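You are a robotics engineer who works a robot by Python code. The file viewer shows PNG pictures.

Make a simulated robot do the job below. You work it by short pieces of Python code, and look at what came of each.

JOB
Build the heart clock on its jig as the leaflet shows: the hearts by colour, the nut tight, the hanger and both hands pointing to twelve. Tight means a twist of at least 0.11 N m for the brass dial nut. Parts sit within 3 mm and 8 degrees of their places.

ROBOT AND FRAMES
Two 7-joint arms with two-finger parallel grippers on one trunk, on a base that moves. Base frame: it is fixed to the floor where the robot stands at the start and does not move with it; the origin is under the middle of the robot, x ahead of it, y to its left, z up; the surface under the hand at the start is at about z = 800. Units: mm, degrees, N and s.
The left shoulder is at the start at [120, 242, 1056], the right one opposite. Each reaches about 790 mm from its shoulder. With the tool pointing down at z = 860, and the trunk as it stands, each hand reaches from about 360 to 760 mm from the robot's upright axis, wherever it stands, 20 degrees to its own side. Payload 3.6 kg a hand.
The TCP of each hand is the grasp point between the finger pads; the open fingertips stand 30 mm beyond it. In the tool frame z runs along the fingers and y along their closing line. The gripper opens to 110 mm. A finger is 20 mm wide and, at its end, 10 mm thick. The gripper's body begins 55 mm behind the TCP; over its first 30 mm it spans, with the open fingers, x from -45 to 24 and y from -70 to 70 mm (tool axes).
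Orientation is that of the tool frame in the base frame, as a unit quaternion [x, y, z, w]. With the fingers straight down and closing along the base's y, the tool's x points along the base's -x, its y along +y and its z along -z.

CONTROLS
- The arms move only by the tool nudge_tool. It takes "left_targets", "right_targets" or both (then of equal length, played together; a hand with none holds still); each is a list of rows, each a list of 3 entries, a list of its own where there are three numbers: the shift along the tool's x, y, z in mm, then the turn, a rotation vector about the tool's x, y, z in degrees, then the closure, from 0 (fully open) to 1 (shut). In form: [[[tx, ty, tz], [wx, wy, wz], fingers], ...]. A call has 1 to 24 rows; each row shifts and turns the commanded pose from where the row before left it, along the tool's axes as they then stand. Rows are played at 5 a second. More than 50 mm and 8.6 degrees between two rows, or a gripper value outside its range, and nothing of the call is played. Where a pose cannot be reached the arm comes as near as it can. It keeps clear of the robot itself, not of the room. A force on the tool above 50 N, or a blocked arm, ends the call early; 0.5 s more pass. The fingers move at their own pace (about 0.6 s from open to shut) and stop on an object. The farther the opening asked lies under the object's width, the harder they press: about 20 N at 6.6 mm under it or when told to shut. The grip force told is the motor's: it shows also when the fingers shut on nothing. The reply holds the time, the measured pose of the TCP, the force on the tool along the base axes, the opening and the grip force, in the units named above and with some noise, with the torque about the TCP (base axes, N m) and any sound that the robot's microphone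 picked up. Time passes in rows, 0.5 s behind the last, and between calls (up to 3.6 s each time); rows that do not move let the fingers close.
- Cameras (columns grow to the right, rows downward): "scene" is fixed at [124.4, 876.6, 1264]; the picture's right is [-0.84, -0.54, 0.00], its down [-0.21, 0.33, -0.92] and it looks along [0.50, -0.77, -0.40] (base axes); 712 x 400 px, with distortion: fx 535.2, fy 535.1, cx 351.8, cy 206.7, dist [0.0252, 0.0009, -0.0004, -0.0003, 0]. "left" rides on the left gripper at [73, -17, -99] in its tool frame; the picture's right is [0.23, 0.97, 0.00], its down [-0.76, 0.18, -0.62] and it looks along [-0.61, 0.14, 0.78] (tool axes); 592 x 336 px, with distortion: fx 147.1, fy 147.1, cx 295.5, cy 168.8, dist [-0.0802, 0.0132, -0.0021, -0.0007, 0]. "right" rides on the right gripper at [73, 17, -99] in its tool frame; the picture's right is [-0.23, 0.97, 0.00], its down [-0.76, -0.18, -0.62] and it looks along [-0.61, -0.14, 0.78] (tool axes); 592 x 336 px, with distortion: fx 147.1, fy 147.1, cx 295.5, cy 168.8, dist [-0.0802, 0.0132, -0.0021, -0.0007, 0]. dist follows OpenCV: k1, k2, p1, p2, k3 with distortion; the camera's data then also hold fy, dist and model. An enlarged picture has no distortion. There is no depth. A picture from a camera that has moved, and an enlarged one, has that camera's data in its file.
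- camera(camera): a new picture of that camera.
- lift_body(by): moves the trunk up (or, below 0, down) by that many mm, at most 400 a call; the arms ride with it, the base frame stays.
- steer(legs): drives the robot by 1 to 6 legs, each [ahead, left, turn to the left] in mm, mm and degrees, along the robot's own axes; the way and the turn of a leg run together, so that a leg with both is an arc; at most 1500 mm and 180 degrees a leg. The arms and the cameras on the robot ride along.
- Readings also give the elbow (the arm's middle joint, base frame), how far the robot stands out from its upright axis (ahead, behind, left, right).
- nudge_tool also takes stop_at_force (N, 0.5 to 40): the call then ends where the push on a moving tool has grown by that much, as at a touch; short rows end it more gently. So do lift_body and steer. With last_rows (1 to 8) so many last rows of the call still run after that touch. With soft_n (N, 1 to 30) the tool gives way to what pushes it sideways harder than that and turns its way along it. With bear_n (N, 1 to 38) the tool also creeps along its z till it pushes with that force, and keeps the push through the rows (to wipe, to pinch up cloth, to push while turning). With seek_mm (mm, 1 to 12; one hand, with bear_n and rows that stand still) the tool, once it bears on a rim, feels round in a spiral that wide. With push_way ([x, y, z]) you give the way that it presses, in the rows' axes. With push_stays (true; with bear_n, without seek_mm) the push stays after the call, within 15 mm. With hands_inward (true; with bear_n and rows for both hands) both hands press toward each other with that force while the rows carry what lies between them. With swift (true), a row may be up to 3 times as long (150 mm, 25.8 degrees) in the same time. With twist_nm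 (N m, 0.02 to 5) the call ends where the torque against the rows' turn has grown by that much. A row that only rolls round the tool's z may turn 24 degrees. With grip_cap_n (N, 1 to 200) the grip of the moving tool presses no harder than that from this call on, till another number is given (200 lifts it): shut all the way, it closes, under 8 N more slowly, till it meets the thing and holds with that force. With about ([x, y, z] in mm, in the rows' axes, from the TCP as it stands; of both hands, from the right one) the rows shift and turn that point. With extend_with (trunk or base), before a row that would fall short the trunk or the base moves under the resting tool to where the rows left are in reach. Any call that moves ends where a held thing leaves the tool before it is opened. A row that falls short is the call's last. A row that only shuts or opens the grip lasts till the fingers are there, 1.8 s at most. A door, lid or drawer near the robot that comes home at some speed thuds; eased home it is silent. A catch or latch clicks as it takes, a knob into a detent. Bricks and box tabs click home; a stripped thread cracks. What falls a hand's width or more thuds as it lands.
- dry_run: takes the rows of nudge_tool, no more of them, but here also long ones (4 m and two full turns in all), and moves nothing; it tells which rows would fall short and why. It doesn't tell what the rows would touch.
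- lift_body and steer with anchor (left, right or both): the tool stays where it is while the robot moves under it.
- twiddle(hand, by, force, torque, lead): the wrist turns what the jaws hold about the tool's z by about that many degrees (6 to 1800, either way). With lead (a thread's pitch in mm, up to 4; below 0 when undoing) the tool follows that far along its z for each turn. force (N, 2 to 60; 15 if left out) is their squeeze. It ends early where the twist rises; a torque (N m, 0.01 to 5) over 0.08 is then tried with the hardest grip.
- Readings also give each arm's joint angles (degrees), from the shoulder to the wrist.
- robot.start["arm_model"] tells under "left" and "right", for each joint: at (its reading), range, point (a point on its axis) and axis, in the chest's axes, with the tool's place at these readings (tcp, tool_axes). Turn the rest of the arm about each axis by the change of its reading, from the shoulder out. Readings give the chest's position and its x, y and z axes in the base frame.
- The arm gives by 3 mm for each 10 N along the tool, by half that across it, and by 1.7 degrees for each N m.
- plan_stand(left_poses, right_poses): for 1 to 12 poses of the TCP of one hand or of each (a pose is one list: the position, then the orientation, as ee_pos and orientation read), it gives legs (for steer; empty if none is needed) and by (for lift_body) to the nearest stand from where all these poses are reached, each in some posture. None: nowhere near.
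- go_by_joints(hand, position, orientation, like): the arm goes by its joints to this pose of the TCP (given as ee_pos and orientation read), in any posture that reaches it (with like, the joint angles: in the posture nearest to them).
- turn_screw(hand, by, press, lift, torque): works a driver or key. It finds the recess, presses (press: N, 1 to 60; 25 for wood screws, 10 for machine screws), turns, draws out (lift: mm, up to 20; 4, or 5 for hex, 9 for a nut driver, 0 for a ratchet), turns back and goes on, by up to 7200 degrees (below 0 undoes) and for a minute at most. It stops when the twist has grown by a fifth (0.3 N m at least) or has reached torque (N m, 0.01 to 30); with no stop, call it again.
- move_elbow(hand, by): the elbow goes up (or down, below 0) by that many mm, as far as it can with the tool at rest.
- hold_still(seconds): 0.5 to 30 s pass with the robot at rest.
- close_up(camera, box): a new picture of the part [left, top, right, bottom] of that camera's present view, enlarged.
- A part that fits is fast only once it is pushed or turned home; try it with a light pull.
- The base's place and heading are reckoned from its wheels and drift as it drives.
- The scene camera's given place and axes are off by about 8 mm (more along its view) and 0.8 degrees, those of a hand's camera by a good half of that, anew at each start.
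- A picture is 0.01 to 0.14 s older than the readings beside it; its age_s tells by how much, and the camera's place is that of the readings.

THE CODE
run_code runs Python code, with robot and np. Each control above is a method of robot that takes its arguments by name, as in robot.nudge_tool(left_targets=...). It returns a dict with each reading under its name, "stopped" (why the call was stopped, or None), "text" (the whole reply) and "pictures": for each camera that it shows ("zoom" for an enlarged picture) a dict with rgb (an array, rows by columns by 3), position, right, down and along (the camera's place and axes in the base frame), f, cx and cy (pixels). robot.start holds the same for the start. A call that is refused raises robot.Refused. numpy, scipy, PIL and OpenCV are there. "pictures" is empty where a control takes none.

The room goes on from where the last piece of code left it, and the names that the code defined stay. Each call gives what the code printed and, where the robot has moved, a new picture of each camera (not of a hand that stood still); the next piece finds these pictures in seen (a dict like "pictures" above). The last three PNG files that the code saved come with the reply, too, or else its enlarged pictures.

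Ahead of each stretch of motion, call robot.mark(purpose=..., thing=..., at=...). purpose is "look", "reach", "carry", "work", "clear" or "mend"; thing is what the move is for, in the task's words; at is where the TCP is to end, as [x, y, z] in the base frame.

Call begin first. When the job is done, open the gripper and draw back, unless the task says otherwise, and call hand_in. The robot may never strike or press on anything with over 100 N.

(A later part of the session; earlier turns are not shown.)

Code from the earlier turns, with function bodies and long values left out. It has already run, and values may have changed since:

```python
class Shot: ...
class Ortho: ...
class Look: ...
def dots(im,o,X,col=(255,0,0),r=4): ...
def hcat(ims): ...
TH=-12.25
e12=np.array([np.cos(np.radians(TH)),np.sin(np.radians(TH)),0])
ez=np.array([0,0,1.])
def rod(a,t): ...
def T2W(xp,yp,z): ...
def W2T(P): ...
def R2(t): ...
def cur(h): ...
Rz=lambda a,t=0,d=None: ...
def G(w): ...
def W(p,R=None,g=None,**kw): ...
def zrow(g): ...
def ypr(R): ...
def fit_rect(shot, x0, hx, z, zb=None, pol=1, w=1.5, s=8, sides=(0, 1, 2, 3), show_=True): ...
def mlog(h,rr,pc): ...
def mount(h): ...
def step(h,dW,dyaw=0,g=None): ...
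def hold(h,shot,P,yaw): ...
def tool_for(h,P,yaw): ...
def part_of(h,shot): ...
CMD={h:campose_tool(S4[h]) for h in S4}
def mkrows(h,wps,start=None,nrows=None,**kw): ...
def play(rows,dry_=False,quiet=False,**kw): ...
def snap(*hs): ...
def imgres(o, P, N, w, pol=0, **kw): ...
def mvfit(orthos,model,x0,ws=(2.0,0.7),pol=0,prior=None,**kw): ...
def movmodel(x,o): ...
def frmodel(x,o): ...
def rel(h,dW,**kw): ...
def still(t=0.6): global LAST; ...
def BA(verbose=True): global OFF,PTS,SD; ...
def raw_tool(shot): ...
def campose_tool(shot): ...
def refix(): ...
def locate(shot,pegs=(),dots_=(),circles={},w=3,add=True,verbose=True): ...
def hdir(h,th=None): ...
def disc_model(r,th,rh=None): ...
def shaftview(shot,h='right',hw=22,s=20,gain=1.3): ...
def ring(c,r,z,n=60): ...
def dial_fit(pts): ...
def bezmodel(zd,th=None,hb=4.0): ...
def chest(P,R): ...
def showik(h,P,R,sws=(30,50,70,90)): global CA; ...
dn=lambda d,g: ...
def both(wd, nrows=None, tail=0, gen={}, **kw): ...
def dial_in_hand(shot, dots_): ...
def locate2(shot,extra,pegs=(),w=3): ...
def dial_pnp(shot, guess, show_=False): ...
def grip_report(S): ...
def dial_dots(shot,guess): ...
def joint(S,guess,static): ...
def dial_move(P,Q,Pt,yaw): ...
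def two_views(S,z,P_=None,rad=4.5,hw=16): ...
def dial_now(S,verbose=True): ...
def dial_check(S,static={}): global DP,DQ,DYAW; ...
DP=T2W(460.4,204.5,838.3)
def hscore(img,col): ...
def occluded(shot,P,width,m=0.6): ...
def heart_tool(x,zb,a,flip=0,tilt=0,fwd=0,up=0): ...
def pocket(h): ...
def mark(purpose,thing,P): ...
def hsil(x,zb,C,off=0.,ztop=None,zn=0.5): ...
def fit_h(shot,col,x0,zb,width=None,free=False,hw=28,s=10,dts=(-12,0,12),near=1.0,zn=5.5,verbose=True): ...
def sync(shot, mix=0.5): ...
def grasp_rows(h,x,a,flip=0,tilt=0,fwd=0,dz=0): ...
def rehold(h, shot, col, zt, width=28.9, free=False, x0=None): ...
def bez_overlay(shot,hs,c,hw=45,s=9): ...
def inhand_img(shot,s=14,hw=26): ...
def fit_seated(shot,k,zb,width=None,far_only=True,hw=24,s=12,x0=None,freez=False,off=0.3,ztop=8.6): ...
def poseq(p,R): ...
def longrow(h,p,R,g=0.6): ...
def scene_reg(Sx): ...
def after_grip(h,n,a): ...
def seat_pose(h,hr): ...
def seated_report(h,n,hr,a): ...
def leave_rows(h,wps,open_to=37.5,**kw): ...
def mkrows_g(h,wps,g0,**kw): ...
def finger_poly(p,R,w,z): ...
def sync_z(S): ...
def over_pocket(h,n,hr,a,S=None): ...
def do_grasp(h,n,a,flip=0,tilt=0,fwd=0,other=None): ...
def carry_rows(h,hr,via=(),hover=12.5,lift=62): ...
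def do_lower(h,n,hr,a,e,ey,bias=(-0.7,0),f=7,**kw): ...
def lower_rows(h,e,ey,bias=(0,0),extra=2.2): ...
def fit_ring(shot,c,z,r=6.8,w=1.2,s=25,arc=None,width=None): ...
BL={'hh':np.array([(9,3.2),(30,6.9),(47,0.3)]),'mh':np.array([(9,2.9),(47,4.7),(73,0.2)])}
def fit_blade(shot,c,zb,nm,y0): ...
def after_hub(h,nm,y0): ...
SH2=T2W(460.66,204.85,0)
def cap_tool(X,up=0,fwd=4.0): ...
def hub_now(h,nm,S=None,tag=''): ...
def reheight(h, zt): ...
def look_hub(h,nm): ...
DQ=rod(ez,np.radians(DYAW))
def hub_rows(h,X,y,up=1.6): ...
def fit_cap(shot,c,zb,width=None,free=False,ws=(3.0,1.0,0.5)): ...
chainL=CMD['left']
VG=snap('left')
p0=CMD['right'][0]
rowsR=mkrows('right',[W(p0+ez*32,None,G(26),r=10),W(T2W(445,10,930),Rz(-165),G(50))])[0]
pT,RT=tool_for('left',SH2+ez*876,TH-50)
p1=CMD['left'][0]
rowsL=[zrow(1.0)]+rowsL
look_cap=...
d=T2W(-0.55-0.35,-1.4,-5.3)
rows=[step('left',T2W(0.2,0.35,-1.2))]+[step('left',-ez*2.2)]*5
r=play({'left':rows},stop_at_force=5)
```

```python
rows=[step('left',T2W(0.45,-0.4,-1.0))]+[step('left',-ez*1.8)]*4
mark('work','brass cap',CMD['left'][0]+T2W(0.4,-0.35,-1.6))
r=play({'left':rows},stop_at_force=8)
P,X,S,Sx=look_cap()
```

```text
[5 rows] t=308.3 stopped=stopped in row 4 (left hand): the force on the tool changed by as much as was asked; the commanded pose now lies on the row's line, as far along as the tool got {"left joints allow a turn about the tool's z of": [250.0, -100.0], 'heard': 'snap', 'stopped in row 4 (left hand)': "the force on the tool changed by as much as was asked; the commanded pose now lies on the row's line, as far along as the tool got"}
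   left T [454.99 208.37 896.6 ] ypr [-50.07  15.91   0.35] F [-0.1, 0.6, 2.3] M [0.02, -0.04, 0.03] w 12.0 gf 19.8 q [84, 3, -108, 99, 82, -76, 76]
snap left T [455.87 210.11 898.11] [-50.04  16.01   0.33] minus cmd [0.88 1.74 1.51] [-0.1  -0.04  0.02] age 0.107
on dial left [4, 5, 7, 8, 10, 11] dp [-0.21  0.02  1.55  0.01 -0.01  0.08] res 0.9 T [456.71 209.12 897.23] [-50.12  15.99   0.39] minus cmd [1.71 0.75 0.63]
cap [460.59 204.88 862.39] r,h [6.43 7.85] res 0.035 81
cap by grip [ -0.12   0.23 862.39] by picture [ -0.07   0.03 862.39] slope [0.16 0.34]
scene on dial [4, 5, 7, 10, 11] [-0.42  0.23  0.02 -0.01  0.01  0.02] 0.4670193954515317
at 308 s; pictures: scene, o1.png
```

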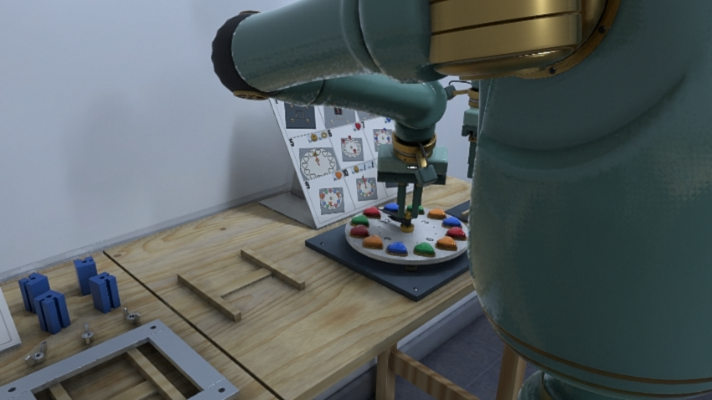

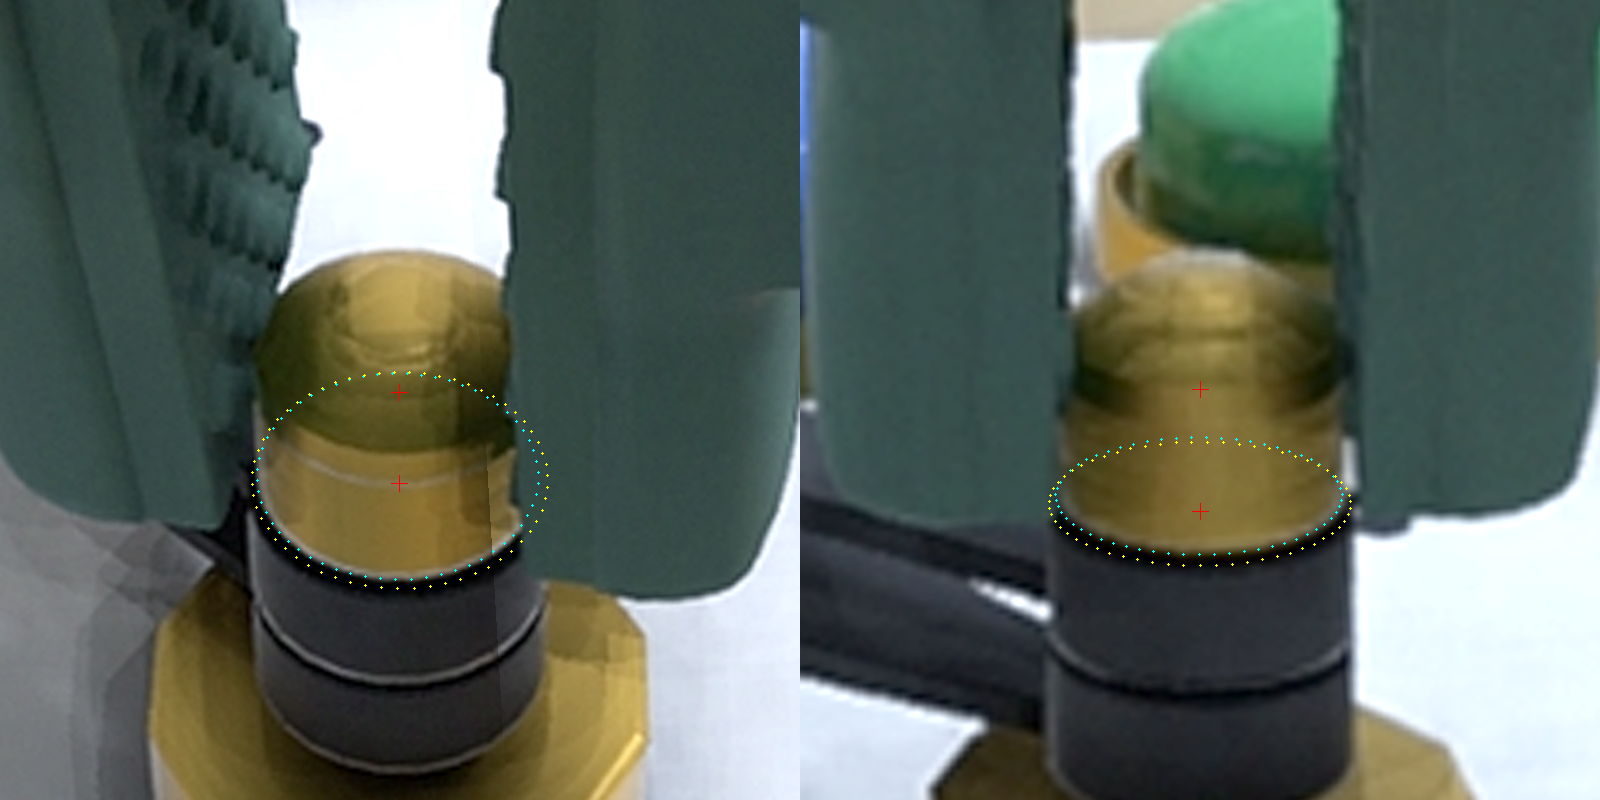

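```python
mark('work','brass cap',cur('left')[0]+ez*0.2)
r=play({'left':[step('left',ez*1.4),zrow(1.0),zrow(1.0),zrow(1.0)]})
print([l for l in r['text'].split('\n') if l.startswith(('left_force','left_mean','heard','stopped'))])
P,X,S,Sx=look_cap()
```

```text
[4 rows] t=309.2 stopped=None {"left joints allow a turn about the tool's z of": [250.0, -100.0]}
   left T [457.42 207.57 897.5 ] ypr [-50.07  15.75   0.39] F [-1.0, 3.0, -3.8] M [0.08, 0.0, 0.0] w 12.0 gf 20.0 q [84, 2, -108, 99, 83, -76, 76]
['left_force: [-1.0, 3.0, -3.8]', 'left_mean force: [-0.08, 2.19, -3.09]']
snap left T [456.42 207.89 899.14] [-50.09  15.78   0.44] minus cmd [-0.28 -1.23  0.51] [0.21 0.06 0.05] age 0.129
on dial left [4, 5, 7, 8, 10, 11] dp [ 1.1  -1.58  0.76  0.02  0.   -0.03] res 0.9 T [456.75 208.89 897.31] [-50.06  15.76   0.41] minus cmd [ 0.05 -0.23 -1.32]
cap [460.56 204.75 862.44] r,h [6.42 7.84] res 0.049 80
cap by grip [ -0.16   0.12 862.44] by picture [ -0.1   -0.1  862.44] slope [-0.08  0.35]
scene on dial [4, 5, 7, 10, 11] [-0.8   1.   -0.43 -0.01  0.   -0.05] 0.8153157748098244
at 309 s; pictures: scene, o1.png
```

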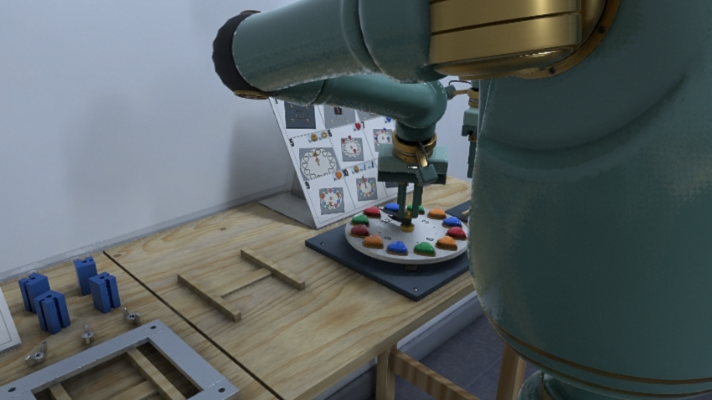

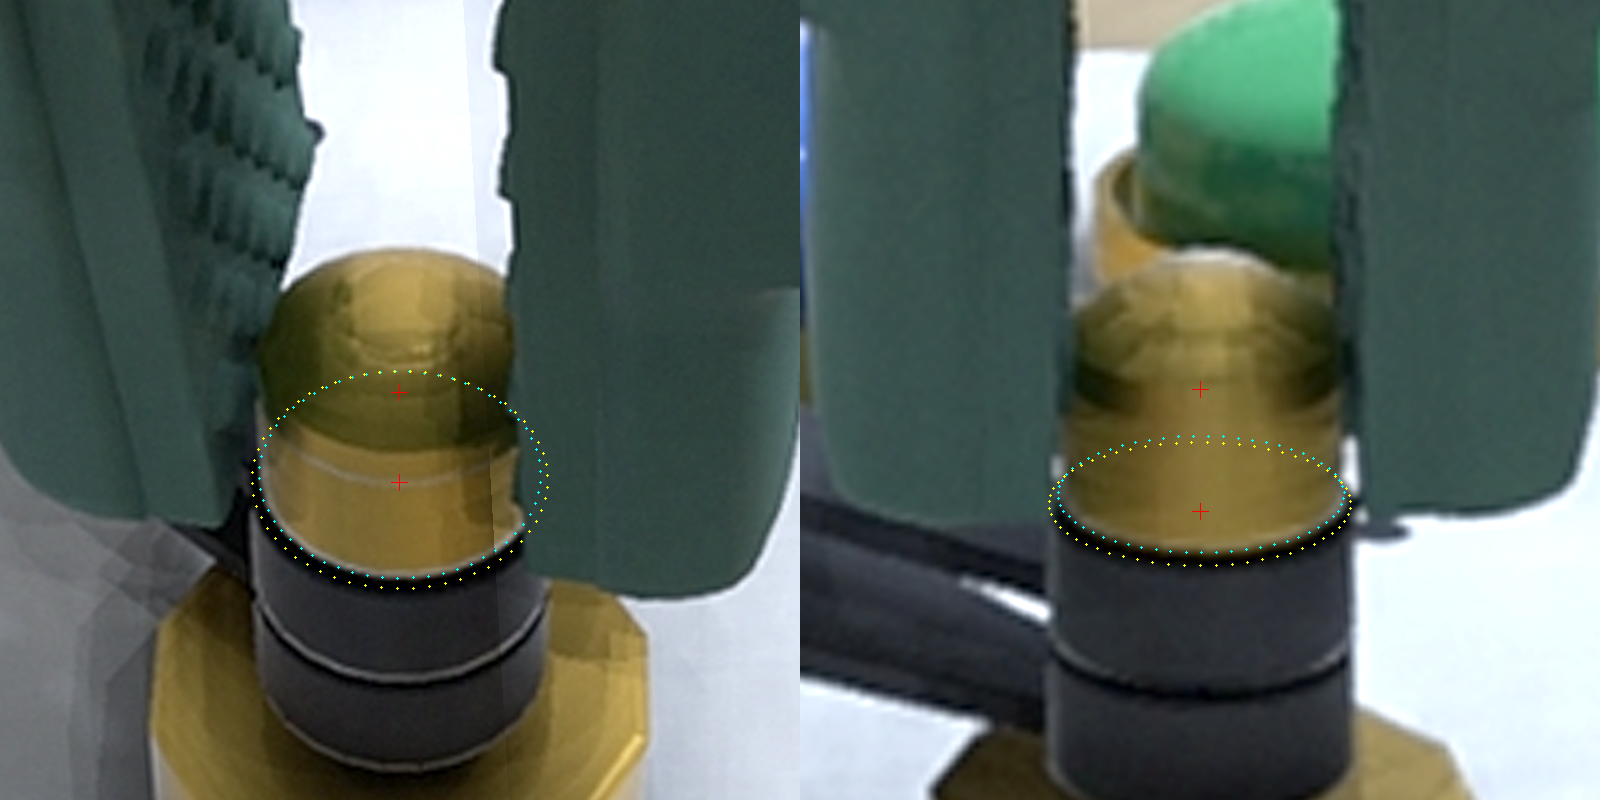

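```python
p0,R0=CMD['left']
pE=T2W(450,400,960); RE=Rz(-60,6)
mark('clear','brass cap',pE)
rows=[step('left',-ez*1.3),zrow(1.0),zrow(G(26))]
rows+=mkrows_g('left',[W(p0+ez*28-R0[:,2]*6,None,G(30),r=12),W(pE,RE,G(70))],G(26),start=(p0-ez*1.3,R0))
r=play({'left':rows},dry_=True)
if 'every row' in r['text']:
    r=play({'left':rows}); print([l for l in r['text'].split('\n') if l.startswith(('heard','stopped'))])
    F=snap('left','right'); Sx=Shot('scene')
    Look(Sx,DP+ez*5,125,1500,asp=0.55).pil(1.2,0.9).save('o1.png')
    dial_now(F)
    hcat([Ortho(F[h],843,DP[:2],130,3.3).pil(None,1.2,0.9) for h in F]).save('o2.png')
```

```text
12 rows: every row is in reach
[12 rows] t=312.4 stopped=None {"left joints allow a turn about the tool's z of": [230.0, -120.0]}
   left T [451.5  398.75 961.4 ] ypr [-60.17   5.93  -0.35] F [-0.6, 0.5, -0.9] M [-0.02, 0.0, -0.02] w 69.1 gf 0.0 q [96, 35, -109, 123, 101, -82, 53]
[]
snap left T [451.92 398.38 962.17] [-60.17   5.98  -0.35] minus cmd [ 1.92 -1.62  2.17] [-0.09  0.34 -0.21] age 0.108
snap right T [447.03   9.   932.93] [-164.88   -0.21   -0.11] minus cmd [ 2.03 -1.    2.93] [ 0.12 -0.2   0.12] age 0.107
on dial left [5, 7, 10, 11] dp [ 0.21 -1.42 -0.08  0.08  0.    0.07] res 0.7 T [451.25 399.39 961.11] [-60.23   5.89  -0.32] minus cmd [ 1.25 -0.61  1.11]
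on dial right [1, 2, 4, 5, 7, 8, 10] dp [-0.56 -0.09  0.28 -0.02 -0.06  0.09] res 0.8 T [446.87   9.69 932.69] [-164.99   -0.18   -0.11] minus cmd [ 1.87 -0.31  2.69]
at 312 s; pictures: scene, left, o1.png, o2.png
```

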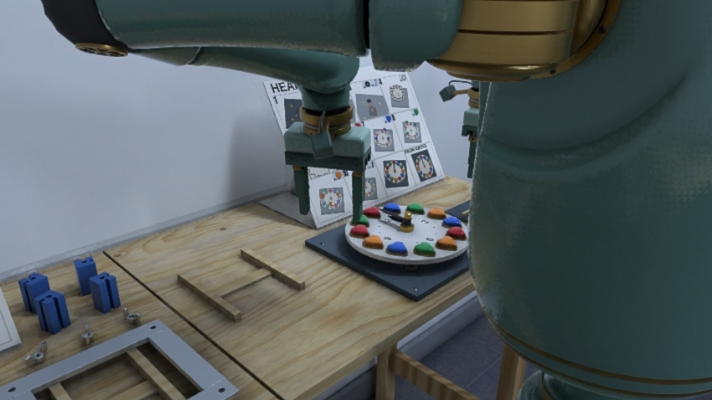

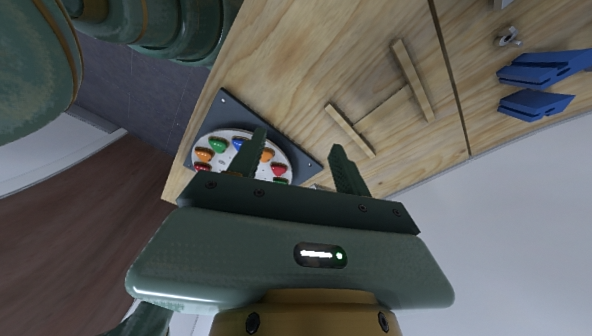

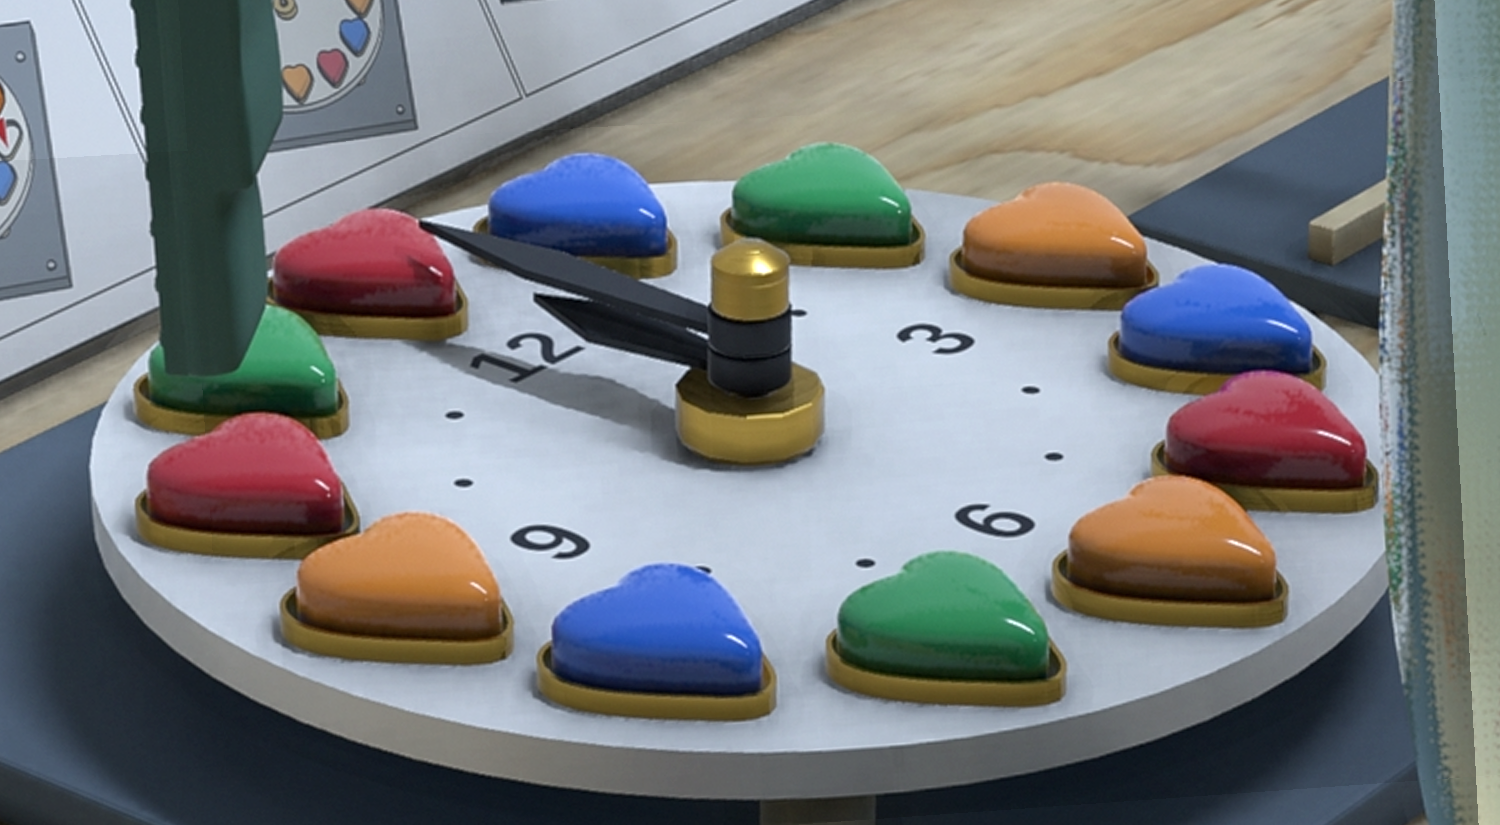

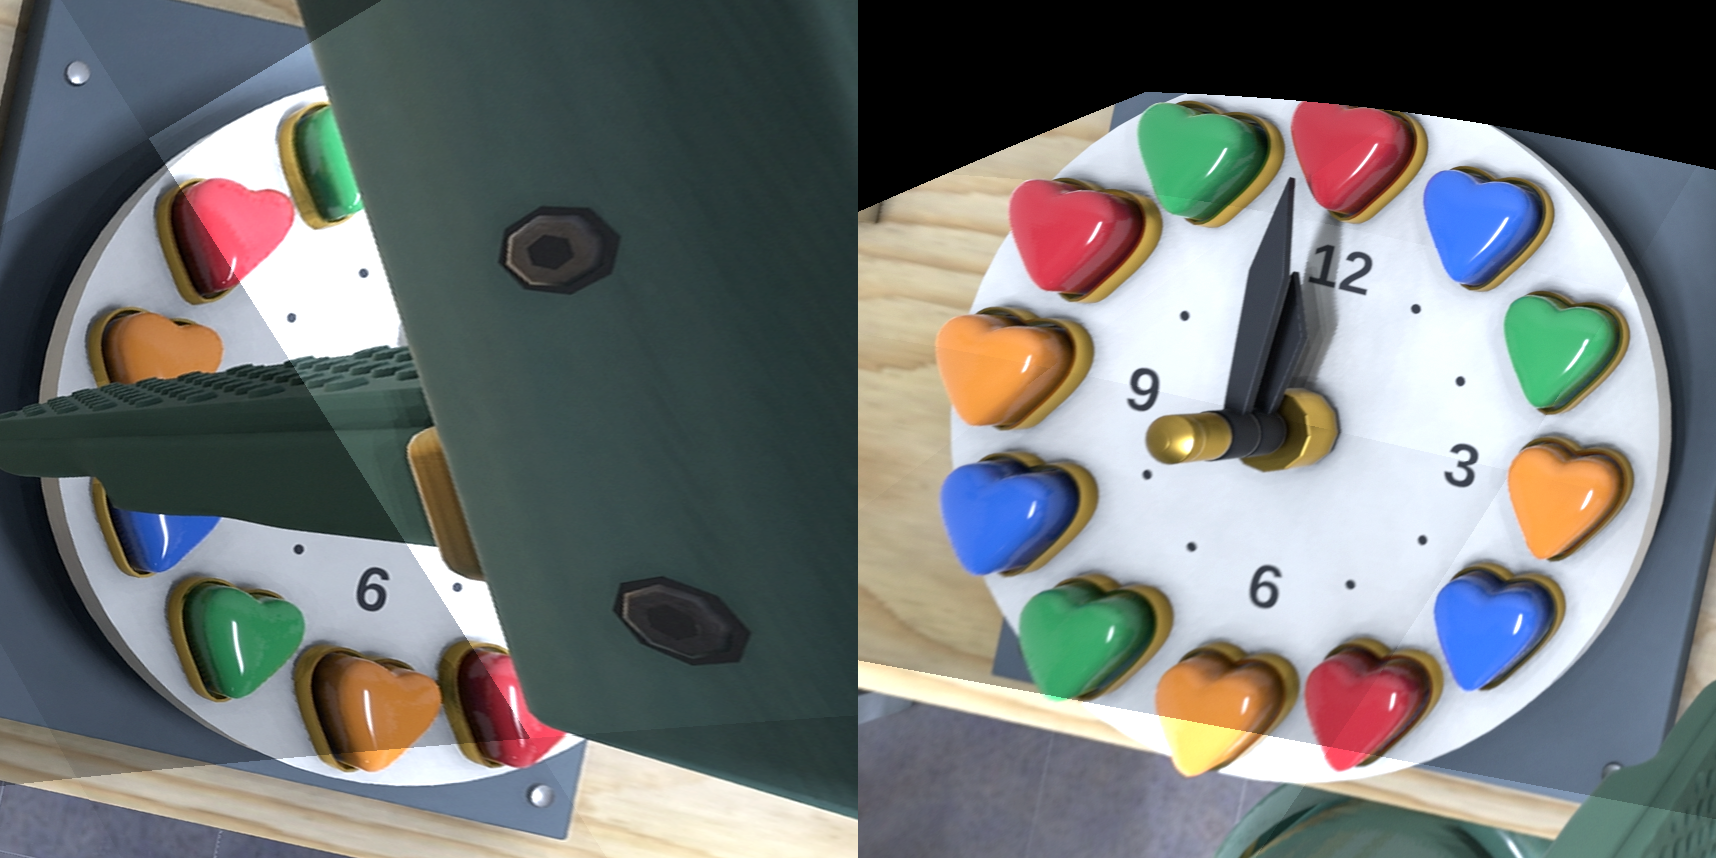

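```python
Pd,Qd=joint({'left':F['left'],'right':F['right'],'scene':Sx},(DP,DQ),{})
DYAW=np.degrees(np.arctan2(Qd[1,0],Qd[0,0])); DQ=rod(ez,np.radians(DYAW)); dial_now(F); scene_reg(Sx)
ym,im=fit_blade(F['right'],SH2+ez*861.6,857.0,'mh',TH-1.2)
L=Look(Sx,SH2+ez*853+e12*34,48,1200,asp=0.6); im2=L.pil(1.3,0.85)
for nm,z in (('hh',850.4),('mh',857.0)):
    pr=BL[nm]; full=np.r_[pr,pr[::-1]*[1,-1]]; Q=np.concatenate([np.linspace(full[i],full[i+1],12) for i in range(5)])
    dots(im2,L,np.c_[Q@R2(TH-1.3).T+SH2[:2],np.full(len(Q),z)],(255,0,0),1)
im2.save('o1.png')
for hr in range(1,13):
    sh=F['right'] if hr in (1,2,3,4,5,6) else Sx
    print(hr,sh.cam,end=' '); fit_seated(sh,pocket(hr),DP[2],None,off=0.1,ztop=10.0 if sh.cam=='right' else 10.6)
Look(Sx,T2W(665,-70,860),60,800).pil(1.2).save('o2.png')
```

```text
{'left': 4, 'right': 7, 'scene': 5} maxres 0.7 dial [460.74 203.57 839.12] +- [0.64 0.7  0.69] off [-0.16 -0.78 30.12] yaw -1.04 slope x,y (T) [ 0.02 -0.  ] [array([-0.16, -0.56, -0.  ,  0.04, -0.01,  0.02]), array([ 0.15, -0.1 , -0.47,  0.  , -0.02,  0.01]), array([ 0.01, -0.08, -0.  ,  0.02,  0.  ,  0.  ])]
on dial left [5, 7, 10, 11] dp [ 0.13 -1.48 -0.03  0.09  0.01  0.03] res 0.6 T [451.18 399.34 961.02] [-60.19   5.89  -0.35] minus cmd [ 1.18 -0.66  1.02]
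on dial right [1, 2, 4, 5, 7, 8, 10] dp [-0.63 -0.27  0.16  0.   -0.01  0.01] res 0.5 T [447.13   9.67 932.64] [-164.9    -0.21   -0.11] minus cmd [ 2.13 -0.33  2.64]
scene on dial [4, 5, 7, 10, 11] [-0.32  0.42 -0.4  -0.02 -0.    0.01] 0.19875884419720546
blade mh points -0.07 deg from the jig twelve
1 right seated: minus pocket [-0.14 -0.43] rot 0.6 n 56 res 0.04 shift per mm of height [0.07 0.82]
2 right seated: minus pocket [ 0.67 -0.52] rot -0.0 n 52 res 0.04 shift per mm of height [-0.11  0.65]
3 right seated: minus pocket [-0.01 -0.66] rot 0.6 n 44 res 0.05 shift per mm of height [-0.34  0.59]
4 right seated: minus pocket [0.08 0.09] rot -0.5 n 44 res 0.07 shift per mm of height [-0.58  0.66]
5 right seated: minus pocket [-0.53  0.  ] rot 0.9 n 37 res 0.06 shift per mm of height [-0.75  0.83]
6 right seated: minus pocket [-0.39 -0.42] rot -0.5 n 43 res 0.09 shift per mm of height [-0.8   1.07]
7 scene seated: minus pocket [-0.07  1.41] rot -0.4 n 54 res 0.11 shift per mm of height [ 1.15 -1.59]
8 scene seated: minus pocket [-0.33  1.  ] rot -1.0 n 52 res 0.09 shift per mm of height [ 1.23 -1.51]
9 scene seated: minus pocket [-0.62  0.77] rot -0.4 n 51 res 0.04 shift per mm of height [ 1.34 -1.48]
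10 scene seated: minus pocket [0.65 0.49] rot -2.1 n 51 res 0.09 shift per mm of height [ 1.44 -1.51]
11 scene seated: minus pocket [-0.6   0.61] rot -0.5 n 42 res 0.05 shift per mm of height [ 1.52 -1.59]
12 scene seated: minus pocket [0.2  0.17] rot -1.9 n 43 res 0.11 shift per mm of height [ 1.55 -1.7 ]
at 312 s; pictures: o1.png, o2.png
```

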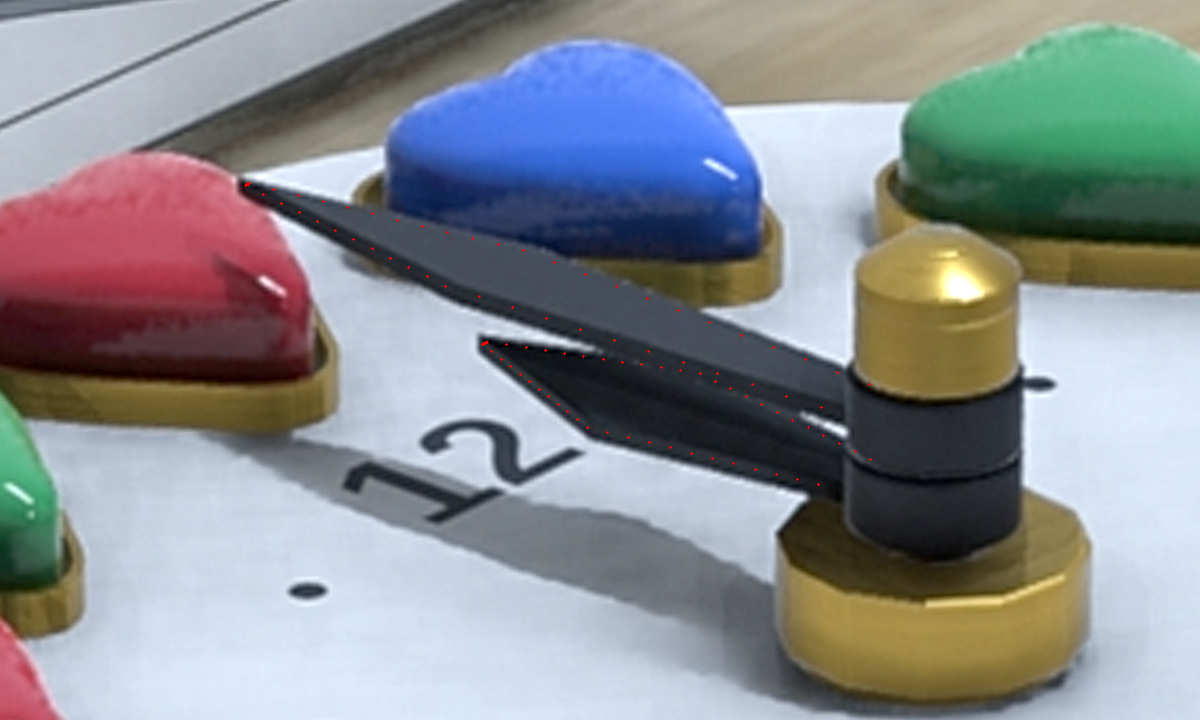

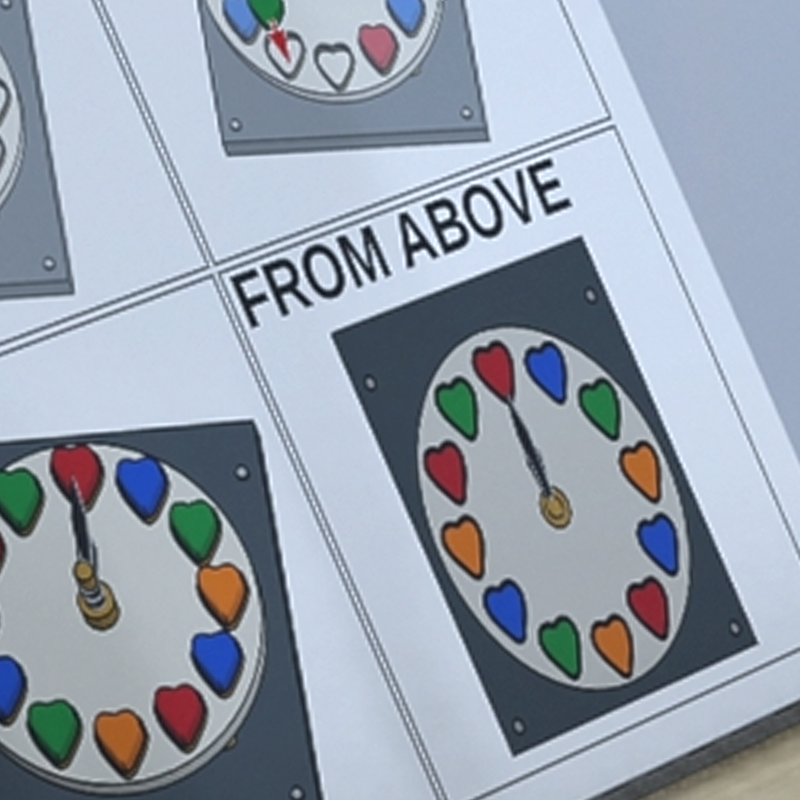

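Request:
hand_in()

```text
Handed in.
```

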